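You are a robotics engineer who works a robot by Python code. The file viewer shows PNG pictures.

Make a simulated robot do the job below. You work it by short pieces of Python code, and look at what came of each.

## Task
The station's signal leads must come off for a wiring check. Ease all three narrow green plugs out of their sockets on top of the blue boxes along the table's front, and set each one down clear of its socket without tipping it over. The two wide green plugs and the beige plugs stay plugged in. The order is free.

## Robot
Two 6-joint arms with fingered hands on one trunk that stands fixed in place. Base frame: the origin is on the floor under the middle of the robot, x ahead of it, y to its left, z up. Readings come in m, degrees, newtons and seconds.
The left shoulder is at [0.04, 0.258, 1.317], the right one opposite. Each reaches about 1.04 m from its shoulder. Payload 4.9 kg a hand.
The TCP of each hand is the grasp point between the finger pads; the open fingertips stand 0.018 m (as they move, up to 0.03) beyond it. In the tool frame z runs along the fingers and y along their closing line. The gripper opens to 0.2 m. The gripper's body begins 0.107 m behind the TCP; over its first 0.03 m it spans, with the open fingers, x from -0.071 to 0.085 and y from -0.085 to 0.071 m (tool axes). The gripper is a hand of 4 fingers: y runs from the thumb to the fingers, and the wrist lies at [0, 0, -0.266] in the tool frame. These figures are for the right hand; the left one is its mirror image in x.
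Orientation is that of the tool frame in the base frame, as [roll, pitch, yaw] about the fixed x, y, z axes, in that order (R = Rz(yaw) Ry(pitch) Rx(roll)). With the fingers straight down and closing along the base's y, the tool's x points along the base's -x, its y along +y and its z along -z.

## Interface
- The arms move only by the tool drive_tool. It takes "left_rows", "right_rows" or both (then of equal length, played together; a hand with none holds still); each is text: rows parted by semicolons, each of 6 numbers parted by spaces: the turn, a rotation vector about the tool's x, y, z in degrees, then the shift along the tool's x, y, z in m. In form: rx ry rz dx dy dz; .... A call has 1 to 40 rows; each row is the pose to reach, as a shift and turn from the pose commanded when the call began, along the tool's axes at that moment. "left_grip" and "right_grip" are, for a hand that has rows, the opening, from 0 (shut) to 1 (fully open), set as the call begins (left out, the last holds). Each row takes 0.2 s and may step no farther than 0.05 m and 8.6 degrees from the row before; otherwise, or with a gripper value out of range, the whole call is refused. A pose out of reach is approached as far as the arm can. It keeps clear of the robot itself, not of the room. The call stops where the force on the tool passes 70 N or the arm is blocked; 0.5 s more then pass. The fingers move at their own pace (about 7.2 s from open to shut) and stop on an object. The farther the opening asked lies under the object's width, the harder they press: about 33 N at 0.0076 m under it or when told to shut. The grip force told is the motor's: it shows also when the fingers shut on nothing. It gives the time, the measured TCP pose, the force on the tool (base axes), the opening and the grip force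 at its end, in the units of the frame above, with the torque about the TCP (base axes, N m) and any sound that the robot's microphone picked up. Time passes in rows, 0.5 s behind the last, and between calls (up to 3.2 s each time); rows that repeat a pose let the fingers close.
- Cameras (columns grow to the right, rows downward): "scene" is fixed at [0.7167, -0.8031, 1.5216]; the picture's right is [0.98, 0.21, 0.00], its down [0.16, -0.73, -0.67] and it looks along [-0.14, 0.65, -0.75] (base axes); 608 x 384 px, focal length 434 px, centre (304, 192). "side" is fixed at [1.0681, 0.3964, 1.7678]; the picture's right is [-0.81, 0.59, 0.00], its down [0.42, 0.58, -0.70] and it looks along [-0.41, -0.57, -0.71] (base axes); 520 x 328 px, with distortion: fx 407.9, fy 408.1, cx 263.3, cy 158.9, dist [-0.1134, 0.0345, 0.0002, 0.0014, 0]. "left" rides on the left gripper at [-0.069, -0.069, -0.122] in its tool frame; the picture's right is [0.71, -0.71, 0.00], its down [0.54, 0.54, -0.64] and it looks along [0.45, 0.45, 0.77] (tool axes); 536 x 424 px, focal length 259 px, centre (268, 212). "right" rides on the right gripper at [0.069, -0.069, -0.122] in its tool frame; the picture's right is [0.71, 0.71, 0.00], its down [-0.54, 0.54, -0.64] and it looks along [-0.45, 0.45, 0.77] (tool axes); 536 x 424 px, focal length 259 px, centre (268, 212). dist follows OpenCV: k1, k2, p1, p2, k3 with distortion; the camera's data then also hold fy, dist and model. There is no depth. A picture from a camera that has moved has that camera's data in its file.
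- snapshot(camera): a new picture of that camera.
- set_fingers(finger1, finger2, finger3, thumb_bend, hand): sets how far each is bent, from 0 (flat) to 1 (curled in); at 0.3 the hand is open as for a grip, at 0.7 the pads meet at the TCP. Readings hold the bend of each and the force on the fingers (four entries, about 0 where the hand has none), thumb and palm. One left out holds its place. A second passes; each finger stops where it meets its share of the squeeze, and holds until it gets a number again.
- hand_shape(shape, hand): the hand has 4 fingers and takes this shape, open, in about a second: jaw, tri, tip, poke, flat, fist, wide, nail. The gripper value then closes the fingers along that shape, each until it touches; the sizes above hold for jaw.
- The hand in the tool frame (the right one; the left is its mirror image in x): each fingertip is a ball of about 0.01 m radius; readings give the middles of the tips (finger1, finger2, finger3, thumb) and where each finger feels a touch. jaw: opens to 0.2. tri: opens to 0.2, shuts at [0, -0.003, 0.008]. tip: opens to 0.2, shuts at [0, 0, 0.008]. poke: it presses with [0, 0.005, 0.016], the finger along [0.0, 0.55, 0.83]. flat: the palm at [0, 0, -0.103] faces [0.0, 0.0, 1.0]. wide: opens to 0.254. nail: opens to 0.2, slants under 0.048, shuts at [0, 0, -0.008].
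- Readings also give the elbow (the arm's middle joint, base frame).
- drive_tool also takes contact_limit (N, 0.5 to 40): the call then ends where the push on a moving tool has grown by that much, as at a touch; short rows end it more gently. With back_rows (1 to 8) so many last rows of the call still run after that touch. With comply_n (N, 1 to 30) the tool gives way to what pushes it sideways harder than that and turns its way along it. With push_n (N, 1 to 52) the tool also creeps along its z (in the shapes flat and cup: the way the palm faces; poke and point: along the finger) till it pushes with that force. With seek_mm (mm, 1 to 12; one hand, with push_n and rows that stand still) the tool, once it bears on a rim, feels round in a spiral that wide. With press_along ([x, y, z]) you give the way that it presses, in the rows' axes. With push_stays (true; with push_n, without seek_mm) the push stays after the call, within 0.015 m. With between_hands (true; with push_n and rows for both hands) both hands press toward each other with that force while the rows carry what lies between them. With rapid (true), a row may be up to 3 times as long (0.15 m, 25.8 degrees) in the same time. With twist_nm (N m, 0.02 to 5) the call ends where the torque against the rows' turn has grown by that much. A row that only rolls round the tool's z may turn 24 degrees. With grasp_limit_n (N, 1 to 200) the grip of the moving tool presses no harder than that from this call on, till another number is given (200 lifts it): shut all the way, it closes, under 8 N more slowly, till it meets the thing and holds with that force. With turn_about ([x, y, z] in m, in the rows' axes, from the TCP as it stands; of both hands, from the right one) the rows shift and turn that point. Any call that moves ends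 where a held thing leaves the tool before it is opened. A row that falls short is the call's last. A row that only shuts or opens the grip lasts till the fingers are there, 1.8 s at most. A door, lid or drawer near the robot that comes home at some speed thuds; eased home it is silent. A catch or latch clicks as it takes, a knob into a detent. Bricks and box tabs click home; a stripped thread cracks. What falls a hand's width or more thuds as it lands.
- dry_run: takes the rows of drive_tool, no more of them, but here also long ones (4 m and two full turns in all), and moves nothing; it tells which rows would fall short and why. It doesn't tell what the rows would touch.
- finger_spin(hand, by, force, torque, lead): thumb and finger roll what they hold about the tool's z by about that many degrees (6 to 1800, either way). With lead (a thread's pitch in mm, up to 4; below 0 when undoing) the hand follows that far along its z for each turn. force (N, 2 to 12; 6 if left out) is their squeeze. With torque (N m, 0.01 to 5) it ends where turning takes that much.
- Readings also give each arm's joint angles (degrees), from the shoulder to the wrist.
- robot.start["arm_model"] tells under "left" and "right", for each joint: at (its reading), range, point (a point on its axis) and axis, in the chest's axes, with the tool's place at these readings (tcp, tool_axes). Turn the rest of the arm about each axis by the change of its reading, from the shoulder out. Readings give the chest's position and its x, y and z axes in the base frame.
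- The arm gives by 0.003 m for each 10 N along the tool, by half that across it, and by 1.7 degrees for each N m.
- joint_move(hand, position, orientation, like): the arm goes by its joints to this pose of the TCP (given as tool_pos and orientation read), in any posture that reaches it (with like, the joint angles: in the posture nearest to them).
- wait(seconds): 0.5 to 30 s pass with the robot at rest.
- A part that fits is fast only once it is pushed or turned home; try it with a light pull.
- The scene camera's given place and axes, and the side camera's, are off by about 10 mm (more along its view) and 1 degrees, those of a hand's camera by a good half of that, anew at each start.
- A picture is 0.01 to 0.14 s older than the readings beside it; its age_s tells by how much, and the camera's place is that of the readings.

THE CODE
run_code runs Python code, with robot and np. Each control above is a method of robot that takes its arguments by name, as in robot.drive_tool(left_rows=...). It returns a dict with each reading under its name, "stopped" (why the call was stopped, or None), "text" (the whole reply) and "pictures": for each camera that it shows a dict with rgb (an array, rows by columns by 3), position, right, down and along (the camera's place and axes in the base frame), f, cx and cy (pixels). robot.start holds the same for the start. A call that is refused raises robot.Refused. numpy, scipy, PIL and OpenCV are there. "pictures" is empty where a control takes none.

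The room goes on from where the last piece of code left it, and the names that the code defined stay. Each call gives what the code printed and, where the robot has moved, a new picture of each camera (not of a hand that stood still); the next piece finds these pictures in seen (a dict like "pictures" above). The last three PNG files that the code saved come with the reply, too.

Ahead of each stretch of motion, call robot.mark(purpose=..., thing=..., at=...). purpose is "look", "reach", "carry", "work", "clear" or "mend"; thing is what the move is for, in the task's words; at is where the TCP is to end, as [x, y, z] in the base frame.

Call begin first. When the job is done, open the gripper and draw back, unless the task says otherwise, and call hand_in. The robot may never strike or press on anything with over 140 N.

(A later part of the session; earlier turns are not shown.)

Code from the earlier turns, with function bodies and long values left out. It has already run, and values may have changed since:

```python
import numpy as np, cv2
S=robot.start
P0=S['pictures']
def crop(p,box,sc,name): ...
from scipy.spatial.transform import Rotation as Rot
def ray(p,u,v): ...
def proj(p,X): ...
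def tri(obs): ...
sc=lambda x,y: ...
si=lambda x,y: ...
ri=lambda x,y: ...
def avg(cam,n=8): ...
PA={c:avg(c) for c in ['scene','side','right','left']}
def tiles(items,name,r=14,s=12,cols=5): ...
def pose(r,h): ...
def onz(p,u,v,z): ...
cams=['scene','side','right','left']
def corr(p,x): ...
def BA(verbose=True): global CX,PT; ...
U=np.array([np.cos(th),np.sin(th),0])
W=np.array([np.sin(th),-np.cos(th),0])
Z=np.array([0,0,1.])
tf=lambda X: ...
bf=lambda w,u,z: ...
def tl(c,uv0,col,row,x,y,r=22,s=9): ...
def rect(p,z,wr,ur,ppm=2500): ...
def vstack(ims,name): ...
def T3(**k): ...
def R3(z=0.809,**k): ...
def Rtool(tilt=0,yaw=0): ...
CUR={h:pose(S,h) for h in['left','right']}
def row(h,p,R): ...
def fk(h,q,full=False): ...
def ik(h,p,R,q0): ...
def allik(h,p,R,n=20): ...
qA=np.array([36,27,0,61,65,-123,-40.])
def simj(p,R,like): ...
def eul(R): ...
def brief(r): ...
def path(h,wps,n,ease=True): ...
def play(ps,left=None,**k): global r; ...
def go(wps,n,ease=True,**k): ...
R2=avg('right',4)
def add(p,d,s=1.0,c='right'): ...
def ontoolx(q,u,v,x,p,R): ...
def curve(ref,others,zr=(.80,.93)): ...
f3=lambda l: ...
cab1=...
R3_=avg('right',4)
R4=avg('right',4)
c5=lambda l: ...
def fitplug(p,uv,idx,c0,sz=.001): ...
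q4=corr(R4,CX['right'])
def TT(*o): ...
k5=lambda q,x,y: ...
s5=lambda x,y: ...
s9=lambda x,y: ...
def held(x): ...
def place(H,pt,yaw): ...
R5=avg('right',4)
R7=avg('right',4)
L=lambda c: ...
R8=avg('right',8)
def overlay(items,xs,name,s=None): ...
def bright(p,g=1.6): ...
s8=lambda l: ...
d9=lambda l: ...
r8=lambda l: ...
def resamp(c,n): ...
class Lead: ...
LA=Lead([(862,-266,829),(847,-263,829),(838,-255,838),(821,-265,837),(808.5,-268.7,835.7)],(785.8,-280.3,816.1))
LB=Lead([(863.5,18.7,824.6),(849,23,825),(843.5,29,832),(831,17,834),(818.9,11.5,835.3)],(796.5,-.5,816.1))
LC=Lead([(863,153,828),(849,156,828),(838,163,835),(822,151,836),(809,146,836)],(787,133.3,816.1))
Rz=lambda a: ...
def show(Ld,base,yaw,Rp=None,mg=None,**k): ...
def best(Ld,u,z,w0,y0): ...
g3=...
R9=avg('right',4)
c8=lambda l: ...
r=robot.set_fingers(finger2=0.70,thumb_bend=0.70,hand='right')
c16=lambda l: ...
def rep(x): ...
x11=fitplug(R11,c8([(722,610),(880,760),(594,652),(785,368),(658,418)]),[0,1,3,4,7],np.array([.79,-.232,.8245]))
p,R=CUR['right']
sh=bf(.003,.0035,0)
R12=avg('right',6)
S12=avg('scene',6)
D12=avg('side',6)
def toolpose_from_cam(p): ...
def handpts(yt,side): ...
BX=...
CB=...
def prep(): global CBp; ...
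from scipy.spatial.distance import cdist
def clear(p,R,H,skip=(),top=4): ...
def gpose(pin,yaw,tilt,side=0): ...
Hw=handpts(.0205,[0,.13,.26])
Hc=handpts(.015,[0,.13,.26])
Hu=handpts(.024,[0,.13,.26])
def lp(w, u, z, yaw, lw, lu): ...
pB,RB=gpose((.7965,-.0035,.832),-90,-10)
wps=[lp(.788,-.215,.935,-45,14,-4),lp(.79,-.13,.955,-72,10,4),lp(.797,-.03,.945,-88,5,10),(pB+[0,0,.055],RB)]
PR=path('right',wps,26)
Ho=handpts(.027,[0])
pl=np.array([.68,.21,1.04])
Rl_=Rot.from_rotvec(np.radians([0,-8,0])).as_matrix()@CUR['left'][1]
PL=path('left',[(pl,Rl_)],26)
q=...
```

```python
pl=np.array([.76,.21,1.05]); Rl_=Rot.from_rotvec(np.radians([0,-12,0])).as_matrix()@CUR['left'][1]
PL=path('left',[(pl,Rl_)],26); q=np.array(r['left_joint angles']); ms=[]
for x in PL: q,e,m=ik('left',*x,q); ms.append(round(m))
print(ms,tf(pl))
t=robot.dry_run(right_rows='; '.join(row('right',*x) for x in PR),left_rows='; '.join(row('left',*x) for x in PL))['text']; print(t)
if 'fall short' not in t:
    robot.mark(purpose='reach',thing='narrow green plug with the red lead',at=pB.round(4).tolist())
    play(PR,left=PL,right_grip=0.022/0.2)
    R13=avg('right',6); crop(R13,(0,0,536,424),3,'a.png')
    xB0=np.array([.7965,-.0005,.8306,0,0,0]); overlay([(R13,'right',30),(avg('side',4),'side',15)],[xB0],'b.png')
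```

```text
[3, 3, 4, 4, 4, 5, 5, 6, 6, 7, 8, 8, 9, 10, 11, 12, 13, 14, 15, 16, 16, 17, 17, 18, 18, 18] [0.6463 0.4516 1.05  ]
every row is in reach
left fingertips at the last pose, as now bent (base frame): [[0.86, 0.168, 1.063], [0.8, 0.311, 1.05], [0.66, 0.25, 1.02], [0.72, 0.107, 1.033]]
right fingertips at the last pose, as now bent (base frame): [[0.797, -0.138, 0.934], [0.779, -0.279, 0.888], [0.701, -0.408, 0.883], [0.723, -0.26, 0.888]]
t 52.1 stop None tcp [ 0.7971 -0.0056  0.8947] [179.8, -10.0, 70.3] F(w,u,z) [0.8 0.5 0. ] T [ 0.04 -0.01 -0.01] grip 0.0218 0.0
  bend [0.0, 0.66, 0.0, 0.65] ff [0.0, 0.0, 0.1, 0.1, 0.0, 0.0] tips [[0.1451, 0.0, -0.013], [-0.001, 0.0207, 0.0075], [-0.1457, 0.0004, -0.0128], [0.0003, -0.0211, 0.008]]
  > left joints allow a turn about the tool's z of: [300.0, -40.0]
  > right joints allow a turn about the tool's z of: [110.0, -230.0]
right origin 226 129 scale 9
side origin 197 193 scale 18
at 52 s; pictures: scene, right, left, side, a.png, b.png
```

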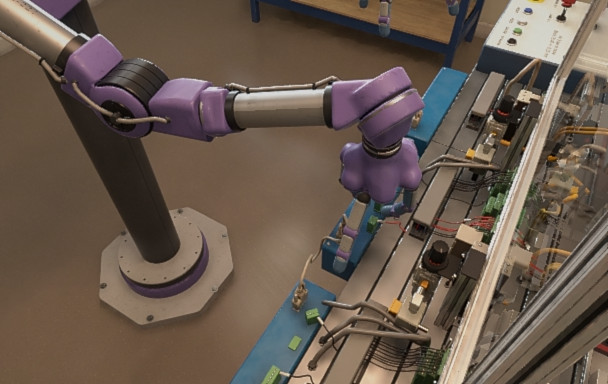

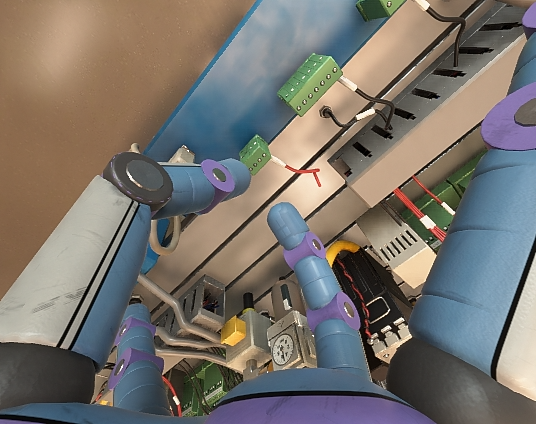

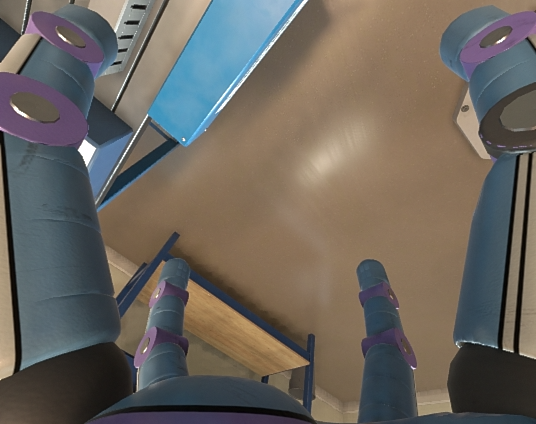

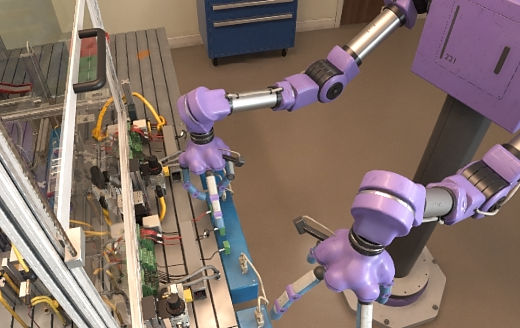

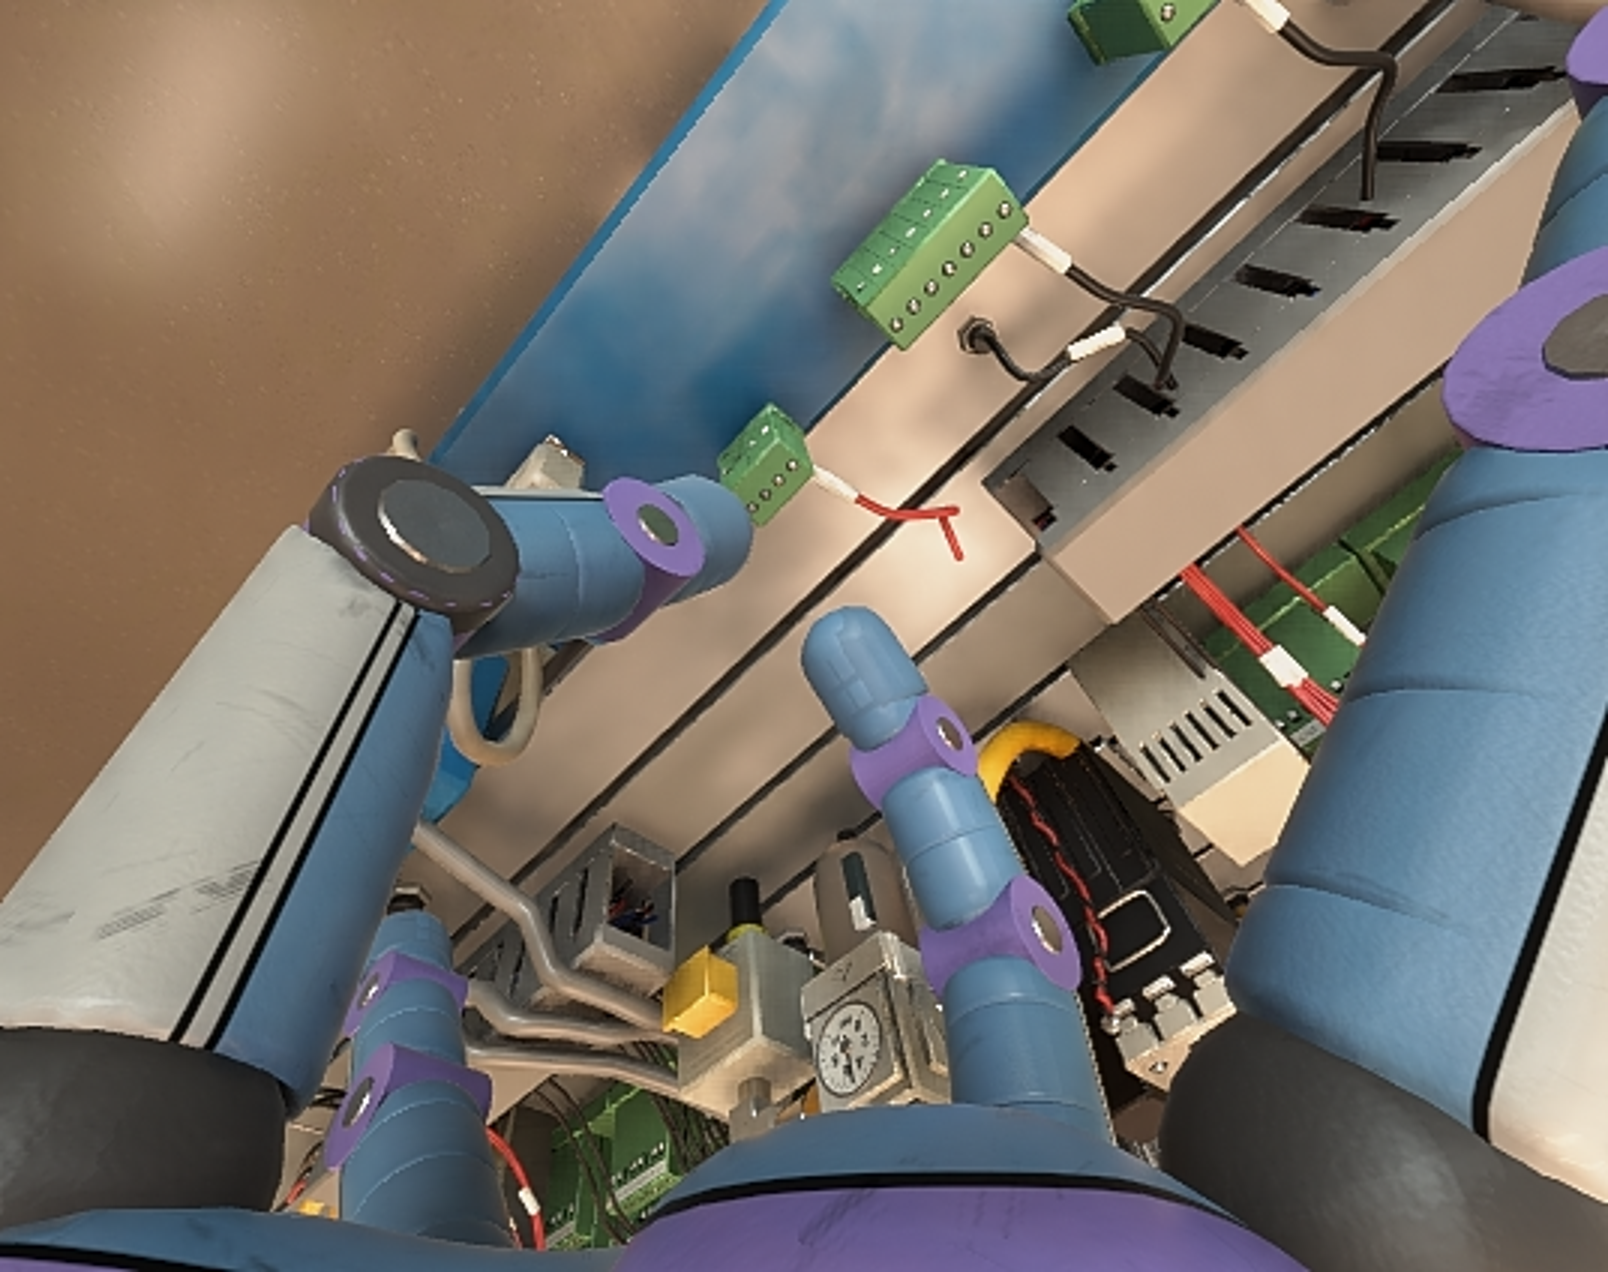

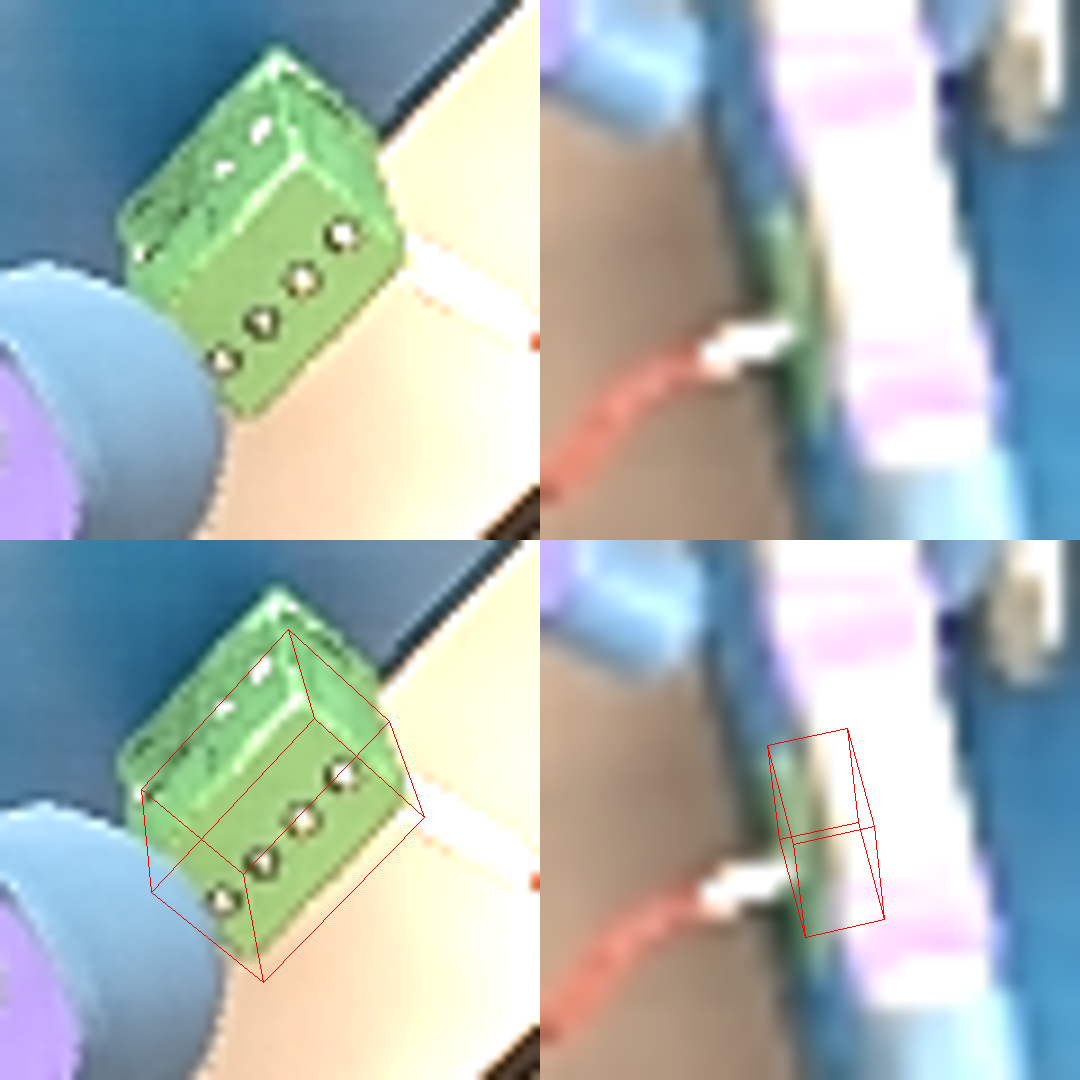

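```python
add(R13,{'B':(226+272/9,129+289/9),'W2':((992+1030+902+863)/12,(168+220+350+303)/12+.1)},.7)
add(R7,{'s1b':tuple(c5([(1320,247)])[0])}); add(R5,{'s1b':tuple(c5([(1331,446)])[0])}); add(R4,{'s1b':tuple(c5([(1340,706)])[0])})
add(R9,{'s1b':(401.5,157.5)},1.5); add(R12,{'s1b':(395,97)},1.5)
add(R8,{'A2':(247+263/9,117+342/9)}); add(R9,{'A2':tuple(c8([(633,647)])[0])}); add(PA['scene'],{'A2':(293+273/18,305+196/18)},.5,'scene'); add(PA['side'],{'A2':(186+285/18,139+230/18)},.7,'side')
add(R13,{'Bend':(959/3,558/3),'Bsl':(857/3,496/3)}); add(R2,{'Bend':(1133/3,929/3),'Bsl':(1219/3,924/3)})
add(PA['scene'],{'Bend':s8([(770,813)])[0],'Bsl':s8([(605,737)])[0]},.6,'scene'); add(PA['side'],{'Bend':d9([(372,545)])[0],'Bsl':d9([(507,474)])[0]},.6,'side')
BA(); PC={c:corr(PA[c],CX[c]) for c in cams}
for k in ['A','B','C','W2','Bend','Bsl','s2a']: print(k,tf(PT[k]))
q13=corr(R13,CX['right'])
print('ray B',tf(onz(q13,226+272/9,129+289/9,PT['B'][2])),'ray A',tf(onz(corr(R2,CX['right']),271.9,155.8,PT['A'][2])),tf(onz(corr(R3_,CX['right']),259.3,210.1,PT['A'][2])))
for n,uv,z in [('W2 c',(863,303),PT['W2'][2]),('W2 c',(902,350),PT['W2'][2]),('W2 c',(992,168),PT['W2'][2]),('W2 sock',(831,279),.809),('B sock',(771,402),.809),('C sock',(1068,14),.809),('C sock',(1100,64),.809),('C top',(1170,50),.841),('box edge',(850,385),.809)]: print(n,tf(onz(q13,uv[0]/3,uv[1]/3,z)))
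lB2=curve((q13,f3([(857,496),(890,513),(925,515),(957,511),(943,522),(959,558)])),[(PC['scene'],s8([(535,727),(605,737),(660,743),(722,738),(718,768),(740,795),(770,813)])),(corr(R2,CX['right']),[(350+x/14,270+y/14) for x,y in [(820,505),(785,525),(620,625),(560,552),(385,552)]])],zr=(.81,.85)); print(L(lB2))
```

```text
cost 34.21844658439036 204
scene [ 0.0017 -0.0052 -0.0021] [-0.9121  0.7128  1.1614]
side [-0.0022 -0.0006 -0.0037] [ 0.2077  0.7941 -0.6686]
right [ 0.0062  0.001  -0.0007] [ 0.2195 -0.515  -0.0404]
left [-0.0058  0.0002  0.0032] [-0.6673 -0.0475 -0.011 ]
A [ 0.6461 -0.5256  0.841 ] [0.0009 0.0007 0.0015] [[0.0, -0.2], [-0.0, -0.1], [-0.3, 0.1], [0.8, -1.1], [0.1, 1.0], [-0.2, -0.7]]
A2 [ 0.6605 -0.485   0.8357] [0.001  0.0009 0.0014] [[-1.0, -0.5], [2.5, 0.7], [-0.3, 0.1], [-0.3, -0.0]]
B [ 0.75   -0.2649  0.8405] [0.0007 0.0008 0.0015] [[0.2, -0.2], [0.0, 0.2], [0.8, -1.0], [-0.1, 0.3]]
Bend [ 0.8179 -0.2701  0.8247] [0.001  0.001  0.0016] [[0.9, -0.0], [0.1, -0.4], [-0.0, 0.2], [0.4, -0.6]]
Bsl [ 0.7752 -0.2612  0.835 ] [0.0008 0.0009 0.0015] [[0.1, 0.4], [0.5, -0.5], [-0.1, -0.2], [-0.4, 0.2]]
C [ 0.7855 -0.1364  0.8426] [0.0011 0.0013 0.0015] [[-0.3, -0.0], [-0.1, 0.2], [-0.4, 0.4], [1.1, -0.8]]
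W1 [ 0.6232 -0.5993  0.8503] [0.0014 0.0009 0.0022] [[0.1, -0.3], [-0.4, -0.1], [0.8, -2.5], [0.2, 1.2]]
W2 [ 0.7626 -0.2006  0.8531] [0.0007 0.0009 0.0016] [[0.2, -0.2], [-0.1, 0.1], [0.8, -0.8], [-0.1, 0.1]]
b1 [ 0.0393 -0.2419  0.0494] [0.0036 0.0018 0.005 ] [[0.0, 0.2], [-0.0, 0.1]]
b2 [ 0.2288 -0.0893  0.0492] [0.002  0.0018 0.005 ] [[0.0, 0.0], [0.1, -0.1], [0.1, 0.0]]
b3 [0.1914 0.1538 0.0493] [0.0022 0.002  0.005 ] [[0.0, -0.0], [0.1, 0.0], [-0.1, -0.0]]
b4 [-0.0357  0.2423  0.0492] [0.0035 0.002  0.0051] [[0.0, -0.0], [-0.0, 0.1]]
s1a [ 0.5247 -0.7263  0.8108] [0.0011 0.0012 0.0015] [[0.3, 0.2], [-0.1, 0.0]]
s1b [ 0.6373 -0.4121  0.8107] [0.0009 0.0008 0.0013] [[0.0, -0.4], [-0.4, 1.0], [0.6, -0.8], [0.4, 1.1], [-0.9, -0.4], [0.9, -1.0], [-1.2, -0.3], [0.3, 3.0], [0.4, -0.4]]
s2a [ 0.6708 -0.3172  0.8108] [0.0009 0.0012 0.0014] [[-0.0, 0.0], [-0.1, 0.2], [0.6, -0.8], [-0.1, 0.1]]
s2b [ 0.7773 -0.0186  0.8108] [0.0011 0.0012 0.0015] [[0.2, -0.0], [-0.1, -0.0]]
s3a [0.8036 0.0551 0.8109] [0.0011 0.0014 0.0015] [[0.3, 0.2], [0.1, 0.1]]
s3b [0.9063 0.3417 0.8109] [0.0016 0.0029 0.0015] [[-0.1, 0.3], [-0.1, 0.1]]
A [ 0.7844 -0.2797  0.841 ]
B [0.7954 0.0006 0.8405]
C [0.786  0.1336 0.8426]
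W2 [0.7858 0.0655 0.8531]
Bend [0.8611 0.0185 0.8247]
Bsl [0.8179 0.0126 0.835 ]
s2a [ 0.7382 -0.0751  0.8108]
ray B [0.7953 0.0008 0.8405] ray A [ 0.7837 -0.2806  0.841 ] [ 0.7848 -0.2793  0.841 ]
W2 c [0.7787 0.0475 0.8531]
W2 c [0.7923 0.0467 0.8531]
W2 c [0.7796 0.0829 0.8531]
W2 sock [0.7795 0.0461 0.809 ]
B sock [0.7896 0.0117 0.809 ]
C sock [0.78   0.1239 0.809 ]
C sock [0.7935 0.124  0.809 ]
C top [0.7935 0.1246 0.841 ]
box edge [0.8031 0.0303 0.809 ]
   [0.818 0.013 0.834] 0.4
   [0.828 0.016 0.836] 0.1
   [0.836 0.022 0.835] 0.1
   [0.843 0.028 0.833] 0.3
   [0.846 0.023 0.827] 0.1
   [0.86  0.018 0.825] 0.4
0.054391683648947156
at 52 s; pictures: none, as the robot has not moved
```

```python
BX['W2']=(.779,.7925,.0468,.0835,.8,.853); BX['C']=(.7795,.7925,.1235,.144,.8,.842); BX['B']=(.789,.802,-.0097,.011,.8,.841)
CUR['right']=((CUR['right'][0]+pose(r,'right')[0])/2,CUR['right'][1])
pB,RB=gpose((.7952,-.002,.8315),-90,-10.5)
print(clear(pB,RB,Hw,('B','lB')))
go([(pB,RB)],12,contact_limit=4)
R14=avg('right',6); crop(R14,(180,130,330,260),8,'a.png')
xB0=np.array([.7954,.0007,.8306,0,0,0]); overlay([(R14,'right',45),(avg('side',4),'side',15),(avg('scene',4),'scene',15)],[xB0],'b.png'); rep(xB0)
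```

```text
[(7.5, 'C', 'f10.26d'), (9.6, 'loop', 'f30.26p'), (10.1, 'table', 'f30.26d'), (12.5, 'box2', 'thd')]
t 55.2 stop None tcp [ 0.7964 -0.0031  0.8394] [179.7, -10.7, 70.4] F(w,u,z) [-0.5  0.5  0.2] T [ 0.02  0.02 -0.01] grip 0.0218 0.2
  bend [0.0, 0.66, 0.0, 0.65] ff [0.1, 0.0, 0.1, 0.0, 0.0, 0.1] tips [[0.1451, 0.0, -0.013], [-0.001, 0.0207, 0.0075], [-0.1457, 0.0004, -0.0128], [0.0003, -0.0211, 0.008]]
  > right joints allow a turn about the tool's z of: [110.0, -220.0]
right origin 217 148 scale 6
side origin 197 193 scale 18
scene origin 357 207 scale 18
yaw, lean along, lean across [-0.  0.  0.] foot [0.7954 0.0007 0.8161]
  tip in plug frame [ 0.0218 -0.0035  0.0014]
  tip in plug frame [-0.02   -0.002   0.0009]
at 55 s; pictures: scene, right, side, a.png, b.png
```

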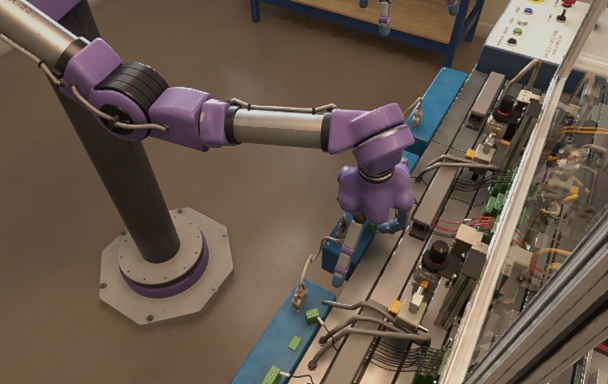

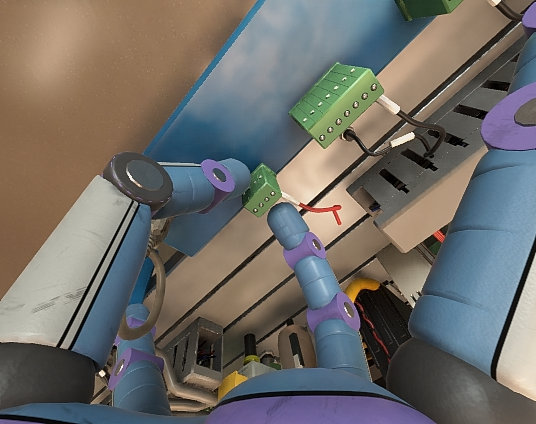

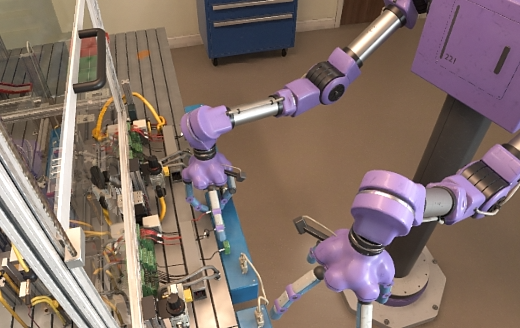

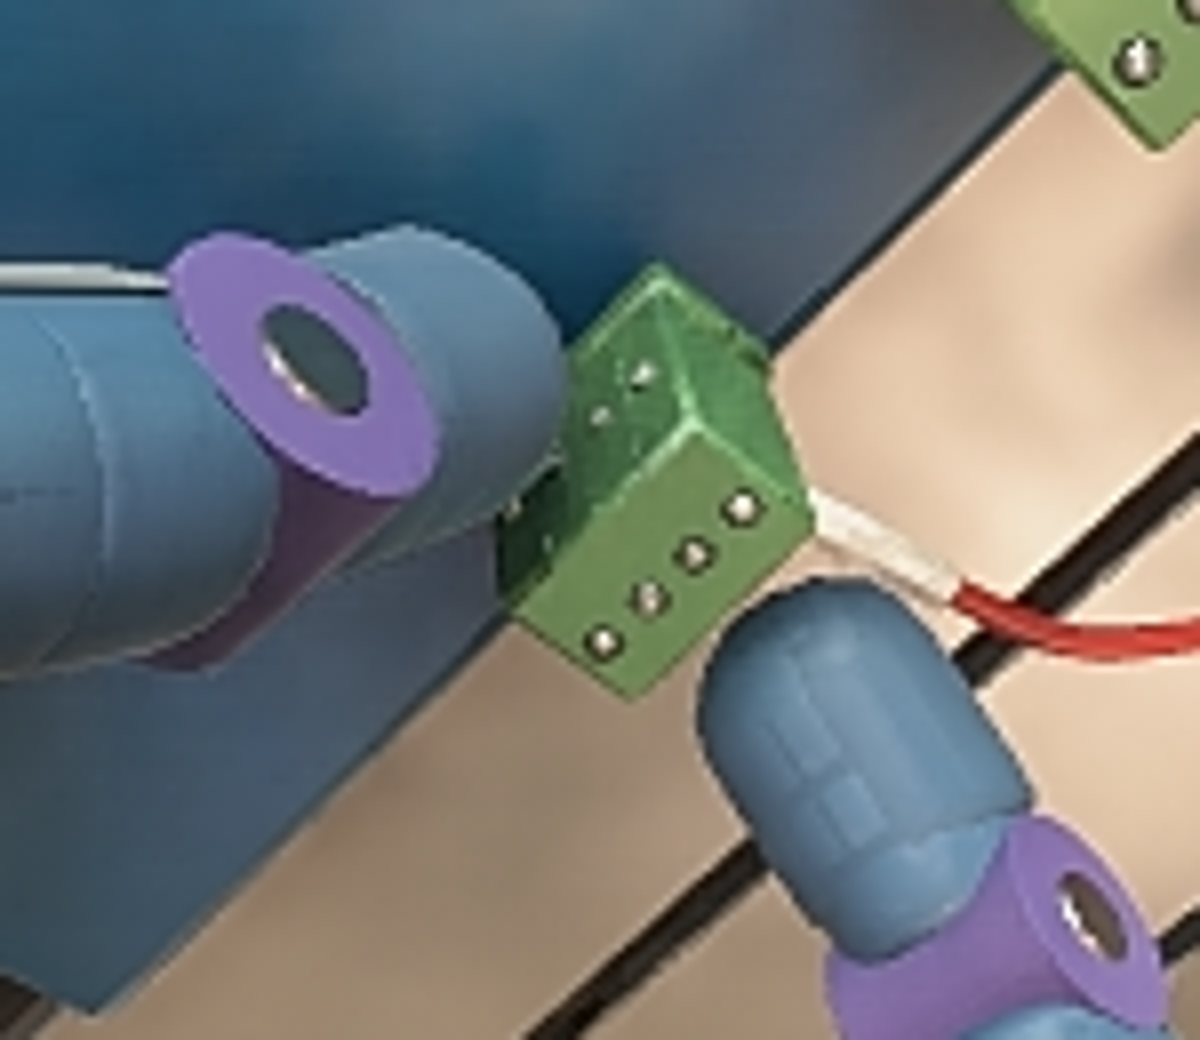

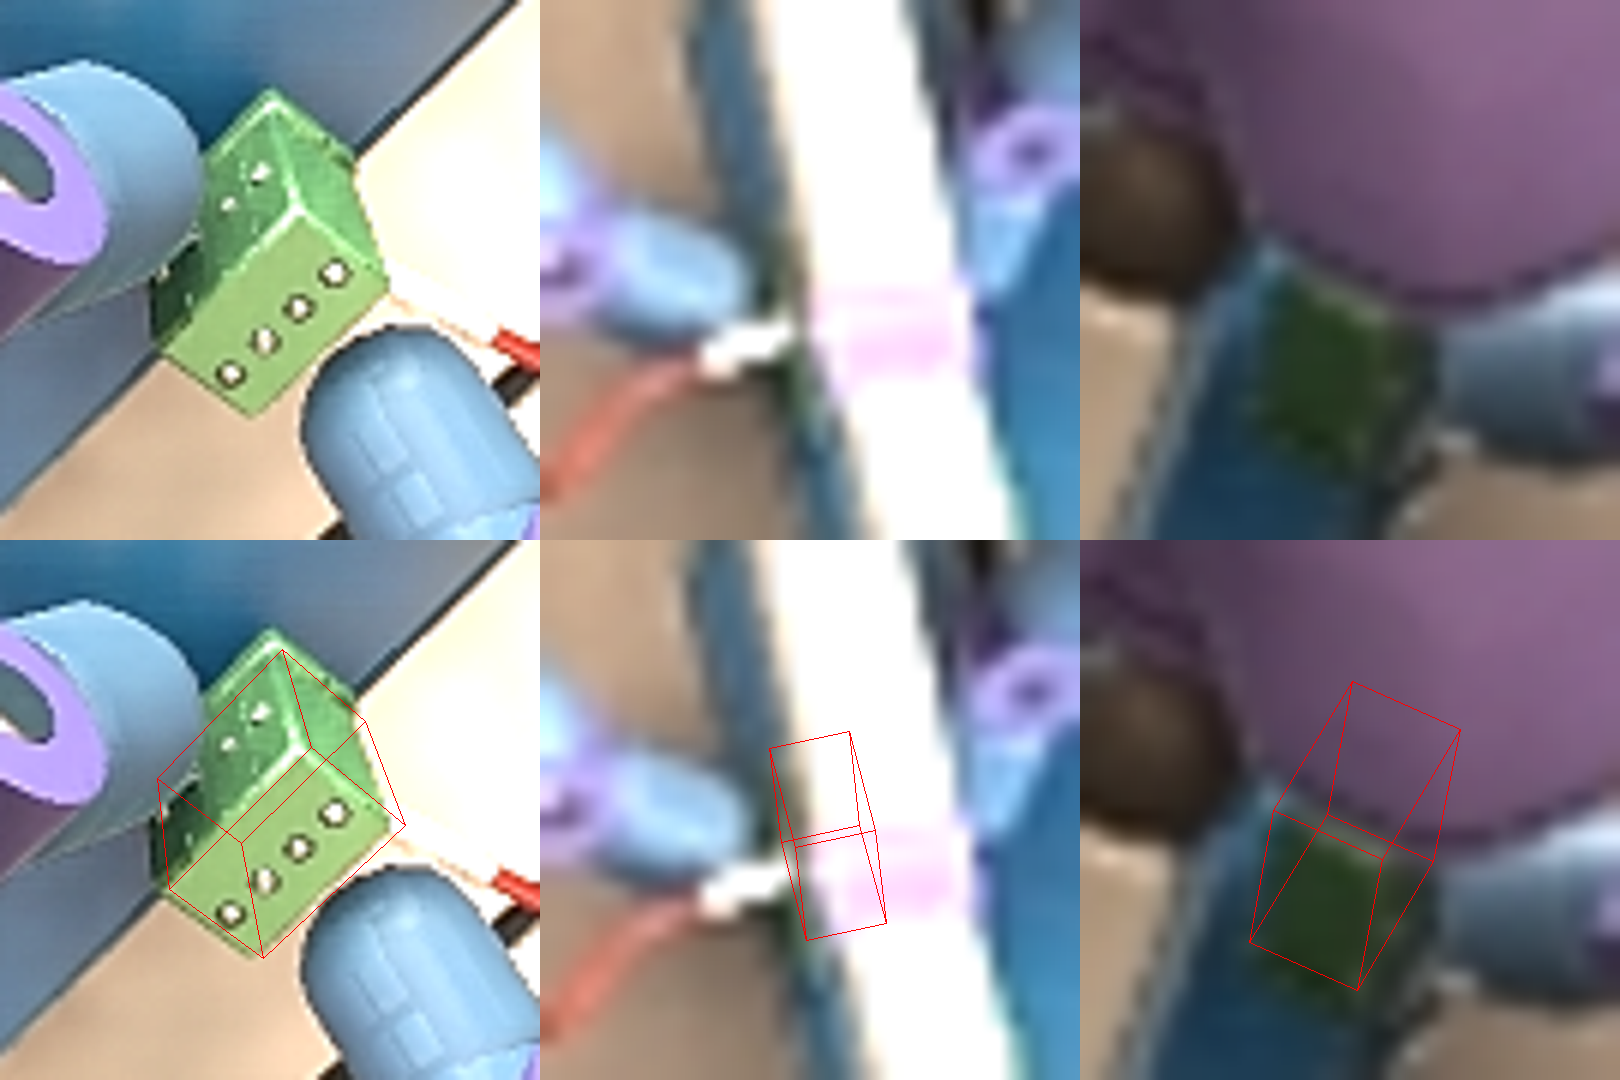

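```python
pB=CUR['right'][0]+bf(-.0013,0,0)
go([(pB,RB)],3,right_grip=0.0125/0.2)
if max(r['right_bend'][0],r['right_bend'][2])<0.05:
    play([CUR['right']]*2,right_grip=0.006/0.2,grasp_limit_n=25)
```

```text
t 56.8 stop None tcp [ 0.7957 -0.0016  0.8401] [179.6, -10.7, 70.3] F(w,u,z) [3.7 1.2 0.4] T [ 0.   -0.03 -0.02] grip 0.0173 21.3
  bend [0.19, 0.7, 0.22, 0.66] ff [0.1, 18.2, 0.0, 0.1, 15.0, 0.1] tips [[0.1236, -0.0005, 0.0044], [-0.0005, 0.012, 0.0063], [-0.1207, -0.0001, 0.0034], [-0.0004, -0.0144, 0.0057]]
  > right_touch: [-, [0.0005, 0.0067, 0.0062], -, [-0.0003, -0.0075, 0.0054]]
  > right joints allow a turn about the tool's z of: [110.0, -220.0]
at 57 s; pictures: scene, right, side
```

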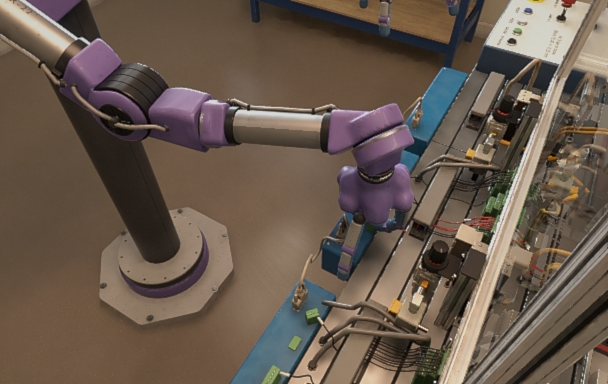

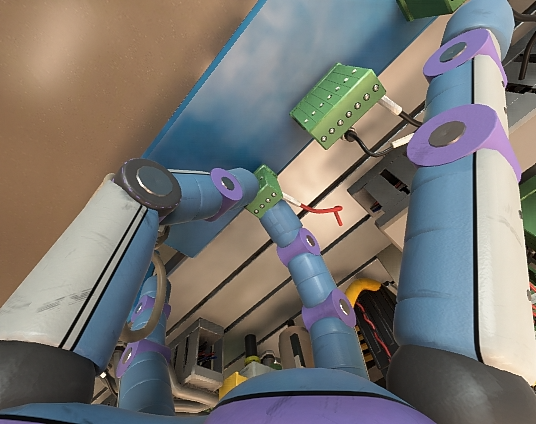

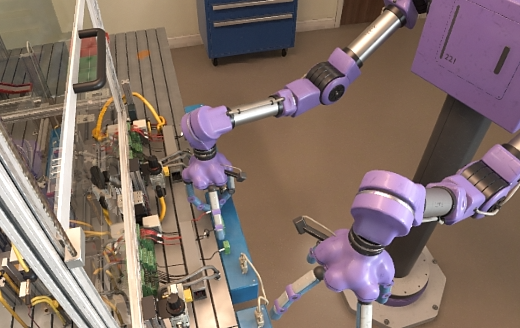

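```python
p=CUR['right'][0]+bf(.0006,0,0)
robot.mark(purpose='work',thing='narrow green plug with the red lead',at=(p+[0,0,.016]).round(4).tolist())
go([(p+[0,0,.0003],RB),(p+[0,0,.016],RB)],14,right_grip=0.0,grasp_limit_n=25,contact_limit=28)
R15=avg('right',6); crop(R15,(180,130,330,260),8,'a.png'); crop(R15,(230,150,360,240),10,'b.png')
```

```text
t 59.7 stop None tcp [ 0.7952 -0.0032  0.8559] [179.7, -10.6, 70.3] F(w,u,z) [ 0.3 -0.6 -1.4] T [-0.04  0.04  0.  ] grip 0.017 25.0
  bend [0.19, 0.7, 0.26, 0.67] ff [0.0, 20.4, 0.0, 0.0, 19.8, 0.1] tips [[0.1245, -0.0001, 0.0029], [-0.0005, 0.012, 0.0063], [-0.117, 0.0008, 0.0056], [-0.0004, -0.0144, 0.0057]]
  > right_touch: [-, [0.0004, 0.0071, 0.0063], -, [-0.0004, -0.0063, 0.0065]]
  > right joints allow a turn about the tool's z of: [110.0, -230.0]
  > heard: pop
at 60 s; pictures: scene, right, side, a.png, b.png
```

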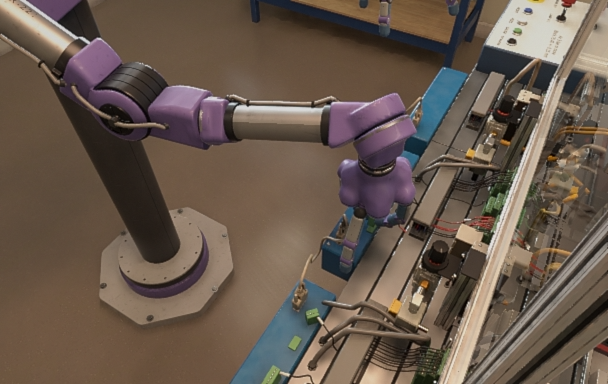

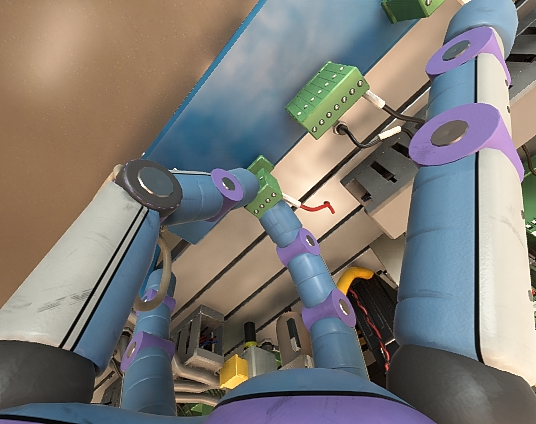

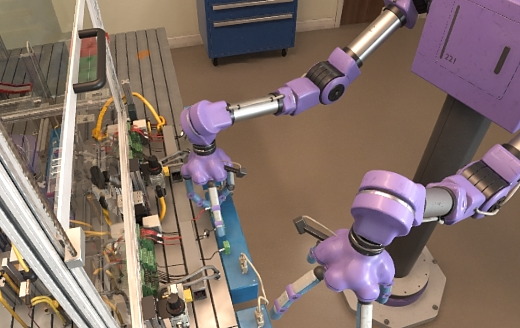

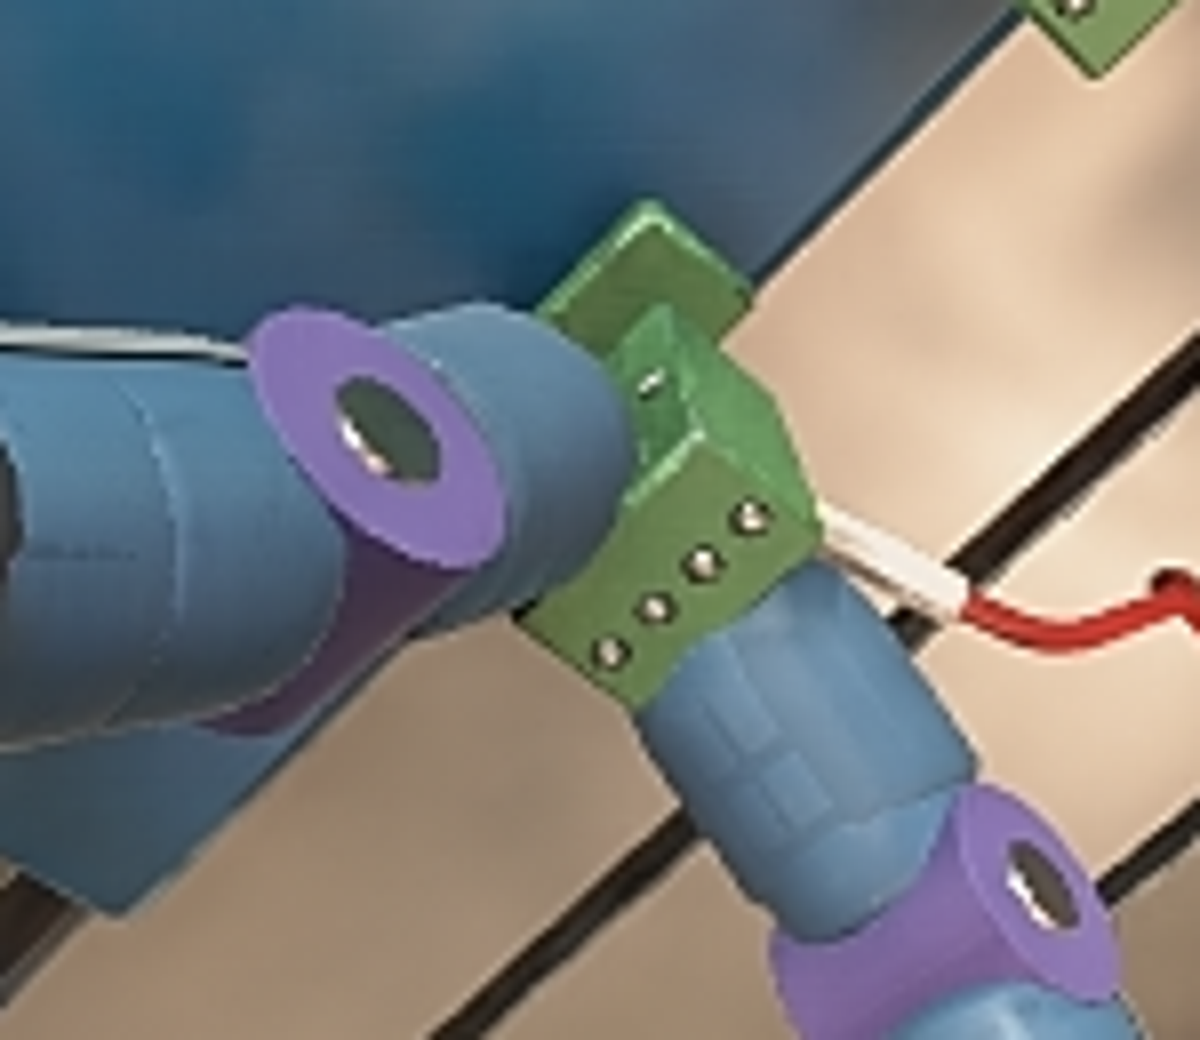

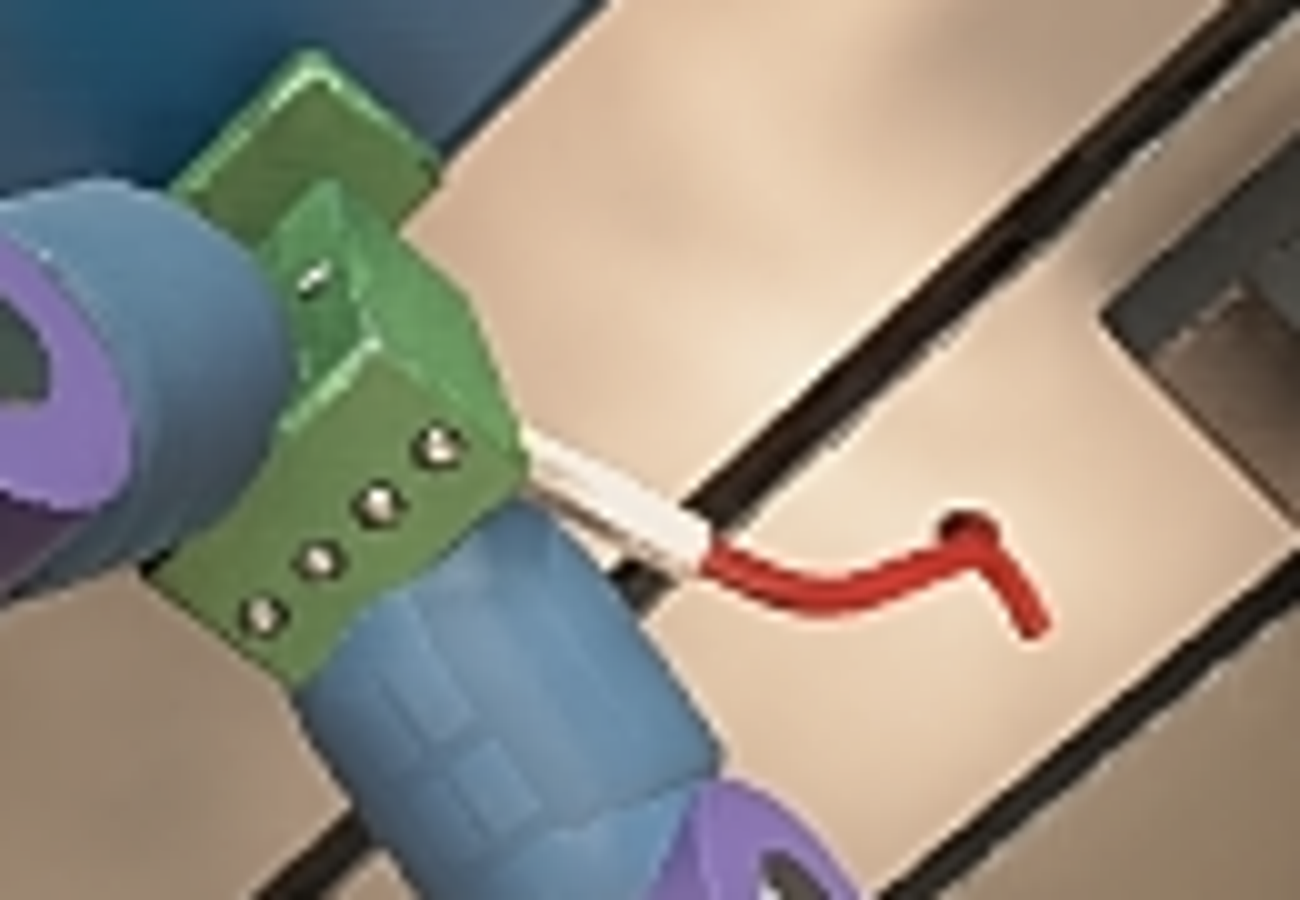

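```python
x14=fitplug(R14,c8([(506,610),(692,420),(817,524),(632,702),(660,293),(772,380)]),[0,1,2,3,5,6],np.array([.7954,.0007,.8306]))
xB=fitplug(R15,c8([(515,620),(699,430),(824,534),(638,712),(666,302),(777,391)]),[0,1,2,3,5,6],np.array([.7954,.0007,.8468])); rep(xB)
CUR['right']=((CUR['right'][0]+pose(r,'right')[0])/2,CUR['right'][1]); print(tf(CUR['right'][0]))
HB=held(xB)
H0=handpts(.015,[0]); H1=handpts(.015,[0,.13]); 
for y in (-25,-28,-31,-34,-37):
  for e in (0,4):
    p,R=place(HB,(.7875,.031,.8237),y); ax=Rot.from_rotvec(Z*np.radians(y)).apply(W); E=Rot.from_rotvec(ax*np.radians(e)).as_matrix(); c=bf(.7875,.031,.8237); p=c+E@(p-c)+[0,0,e*.00018]; R=E@R
    print(y,e,'out',clear(p,R,H0,('B','lB'),3),'\n      in',clear(p,R,Hc,('B','lB'),3))
LB=Lead([(861,18.3,824.7),(846.5,23,826),(843,28.5,833),(829,16.3,835.5),(817.9,12.6,835)],(795.4,.7,816.1))
for w,u,y in [(790,31,-30),(788,31,-30),(786,31,-30),(788,31,-35),(786,31,-35)]: show(LB,(w,u,809),y)
print('A now'); show(LA,(791.3,-231.2,809.3),-42.4)
```

```text
pinch pt [ 0.7946 -0.0001  0.8303] rot about w,u,z [ 0.7 -0.5  0.8] [-0.3  0.1 -0.2  0.2  0.4 -0.2  0.3 -0.  -0.2 -1.   0.1  0.9 -0.3]
pinch pt [0.7956 0.     0.8468] rot about w,u,z [ 0.5 -0.4  0.7] [-0.5 -0.1 -0.   0.5  0.1 -0.2  0.5 -0.4 -0.2 -0.5  0.1  0.7  0. ]
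yaw, lean along, lean across [ 0.7  0.5 -0.4] foot [0.7957 0.0002 0.8323]
  tip in plug frame [ 0.0116 -0.0028  0.0028]
  tip in plug frame [-0.0148 -0.0023  0.0034]
[ 0.7948 -0.0034  0.8556]
-25 0 out [(-0.9, 'loop', 'f30p'), (2.5, 'W2', 'thd'), (4.6, 'bg2', 'f30m')] 
      in [(-12.5, 'box2', 'f30.26d'), (-9.6, 'loop', 'f30.26d'), (-4.4, 'bg2', 'f30.26m')]
-25 4 out [(-0.2, 'loop', 'f30p'), (2.6, 'W2', 'thd'), (3.2, 'bg2', 'f30m')] 
      in [(-16.1, 'box2', 'f30.26d'), (-9.3, 'loop', 'f30.26d'), (-4.3, 'bg2', 'f30.26m')]
-28 0 out [(1.7, 'W2', 'thd'), (3.5, 'loop', 'f30p'), (5.6, 'box2', 'f2d')] 
      in [(-9.8, 'box2', 'f30.26d'), (-7.7, 'loop', 'f30.26d'), (0.5, 'bg2', 'f30.26m')]
-28 4 out [(1.8, 'W2', 'thd'), (4.0, 'loop', 'f30p'), (6.1, 'box2', 'f2d')] 
      in [(-10.9, 'box2', 'f30.26d'), (-9.1, 'loop', 'f30.13d'), (0.7, 'bg2', 'f30.26m')]
-31 0 out [(0.9, 'W2', 'thd'), (5.6, 'box2', 'f2d'), (8.0, 'loop', 'f30p')] 
      in [(-4.8, 'box2', 'f30.26d'), (-3.6, 'loop', 'f30.26d'), (0.9, 'W2', 'thd')]
-31 4 out [(1.0, 'W2', 'thd'), (6.1, 'box2', 'f2d'), (7.9, 'loop', 'f30d')] 
      in [(-5.9, 'box2', 'f30.26d'), (-3.4, 'loop', 'f30.13d'), (1.0, 'W2', 'thd')]
-34 0 out [(0.1, 'W2', 'thd'), (5.6, 'box2', 'f2d'), (9.5, 'duct2', 'f10d')] 
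      in [(-2.4, 'duct2', 'f10.13d'), (0.1, 'W2', 'thd'), (0.2, 'box2', 'f30.26d')]
-34 4 out [(0.1, 'W2', 'thd'), (6.1, 'box2', 'f2d'), (12.5, 'loop', 'f30d')] 
      in [(-0.9, 'box2', 'f30.26d'), (0.1, 'W2', 'thd'), (2.1, 'loop', 'f30.13d')]
-37 0 out [(-0.8, 'W2', 'thd'), (5.6, 'box2', 'f2d'), (9.5, 'duct2', 'f10d')] 
      in [(-3.6, 'duct2', 'f10.13d'), (-0.8, 'W2', 'thd'), (5.1, 'box2', 'f30.26d')]
-37 4 out [(-0.7, 'W2', 'thd'), (6.1, 'box2', 'f2d'), (17.0, 'loop', 'f30d')] 
      in [(-0.7, 'W2', 'thd'), (-0.4, 'duct2', 'f10.26d'), (3.9, 'box2', 'f30.26d')]
(790, 31, 809) -30 F*1e3 [-0.3  -0.68  0.83] M*1e3 [ 29.  -43.1 -14.3] need mg*1e3 7.67
(788, 31, 809) -30 F*1e3 [4.   0.79 0.34] M*1e3 [ -9.9  57.6 -38.1] need mg*1e3 9.49
(786, 31, 809) -30 F*1e3 [14.78  4.33 -0.66] M*1e3 [-95.4 294.4 -90.3] need mg*1e3 46.07
(788, 31, 809) -35 F*1e3 [2.82 1.34 0.43] M*1e3 [-16.8  32.2   3.8] need mg*1e3 5.54
(786, 31, 809) -35 F*1e3 [11.75  5.74 -0.48] M*1e3 [-118.2  231.3   -3. ] need mg*1e3 36.24
A now
(791.3, -231.2, 809.3) -42.4 F*1e3 [-2.68 -1.24  0.56] M*1e3 [ 37.9 -87.4   1.7] need mg*1e3 14.43
at 60 s; pictures: none, as the robot has not moved
```

```python
w1=place(HB,(.790,.018,.8445),-17); w2=place(HB,(.7872,.0303,.835),-30)
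PR=path('right',[w1,w2],14)
print([clear(*x,Hc,('B','lB'),1) for x in PR[::2]+PR[-1:]],ik('right',*w2,r['right_joint angles']))
robot.mark(purpose='carry',thing='narrow green plug with the red lead',at=(w2[0]-[0,0,.0113]).round(4).tolist())
play(PR,grasp_limit_n=8,contact_limit=3)
R16=avg('right',6); crop(R16,(180,130,330,260),8,'a.png')
crop(bright(avg('side',4)),(180,185,260,255),14,'b.png'); crop(bright(avg('scene',4)),(320,170,420,260),12,'c.png')
```

```text
[[(13.4, 'loop', 'f30.26m')], [(7.6, 'loop', 'f30.26m')], [(1.9, 'loop', 'f30.26p')], [(-0.8, 'loop', 'f30.26p')], [(-3.8, 'loop', 'f30.26d')], [(-8.9, 'loop', 'f30.26d')], [(-5.6, 'loop', 'f30.26d')], [(-5.0, 'loop', 'f30.26d')]] (array([  42.8056,    0.798 ,    0.    ,   57.6737,   44.8872, -113.8734,
         88.1043]), np.float64(5.283273559987593e-16), np.float64(23.798016745583794))
t 63.4 stop None tcp [0.7842 0.0283 0.8431] [-179.8, -9.9, 39.8] F(w,u,z) [ 0.1 -1.1  0. ] T [-0.02 -0.04  0.05] grip 0.0171 8.3
  bend [0.16, 0.69, 0.25, 0.66] ff [0.0, 5.1, 0.0, 0.0, 4.8, 0.1] tips [[0.1283, 0.0004, 0.0009], [-0.0002, 0.0141, 0.0054], [-0.1174, 0.0016, 0.0055], [-0.0004, -0.0141, 0.0059]]
  > right_touch: [-, [0.0003, 0.0056, 0.0052], -, [-0.0003, -0.008, 0.0054]]
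  > right joints allow a turn about the tool's z of: [80.0, -260.0]
at 64 s; pictures: scene, right, side, a.png, b.png, c.png
```

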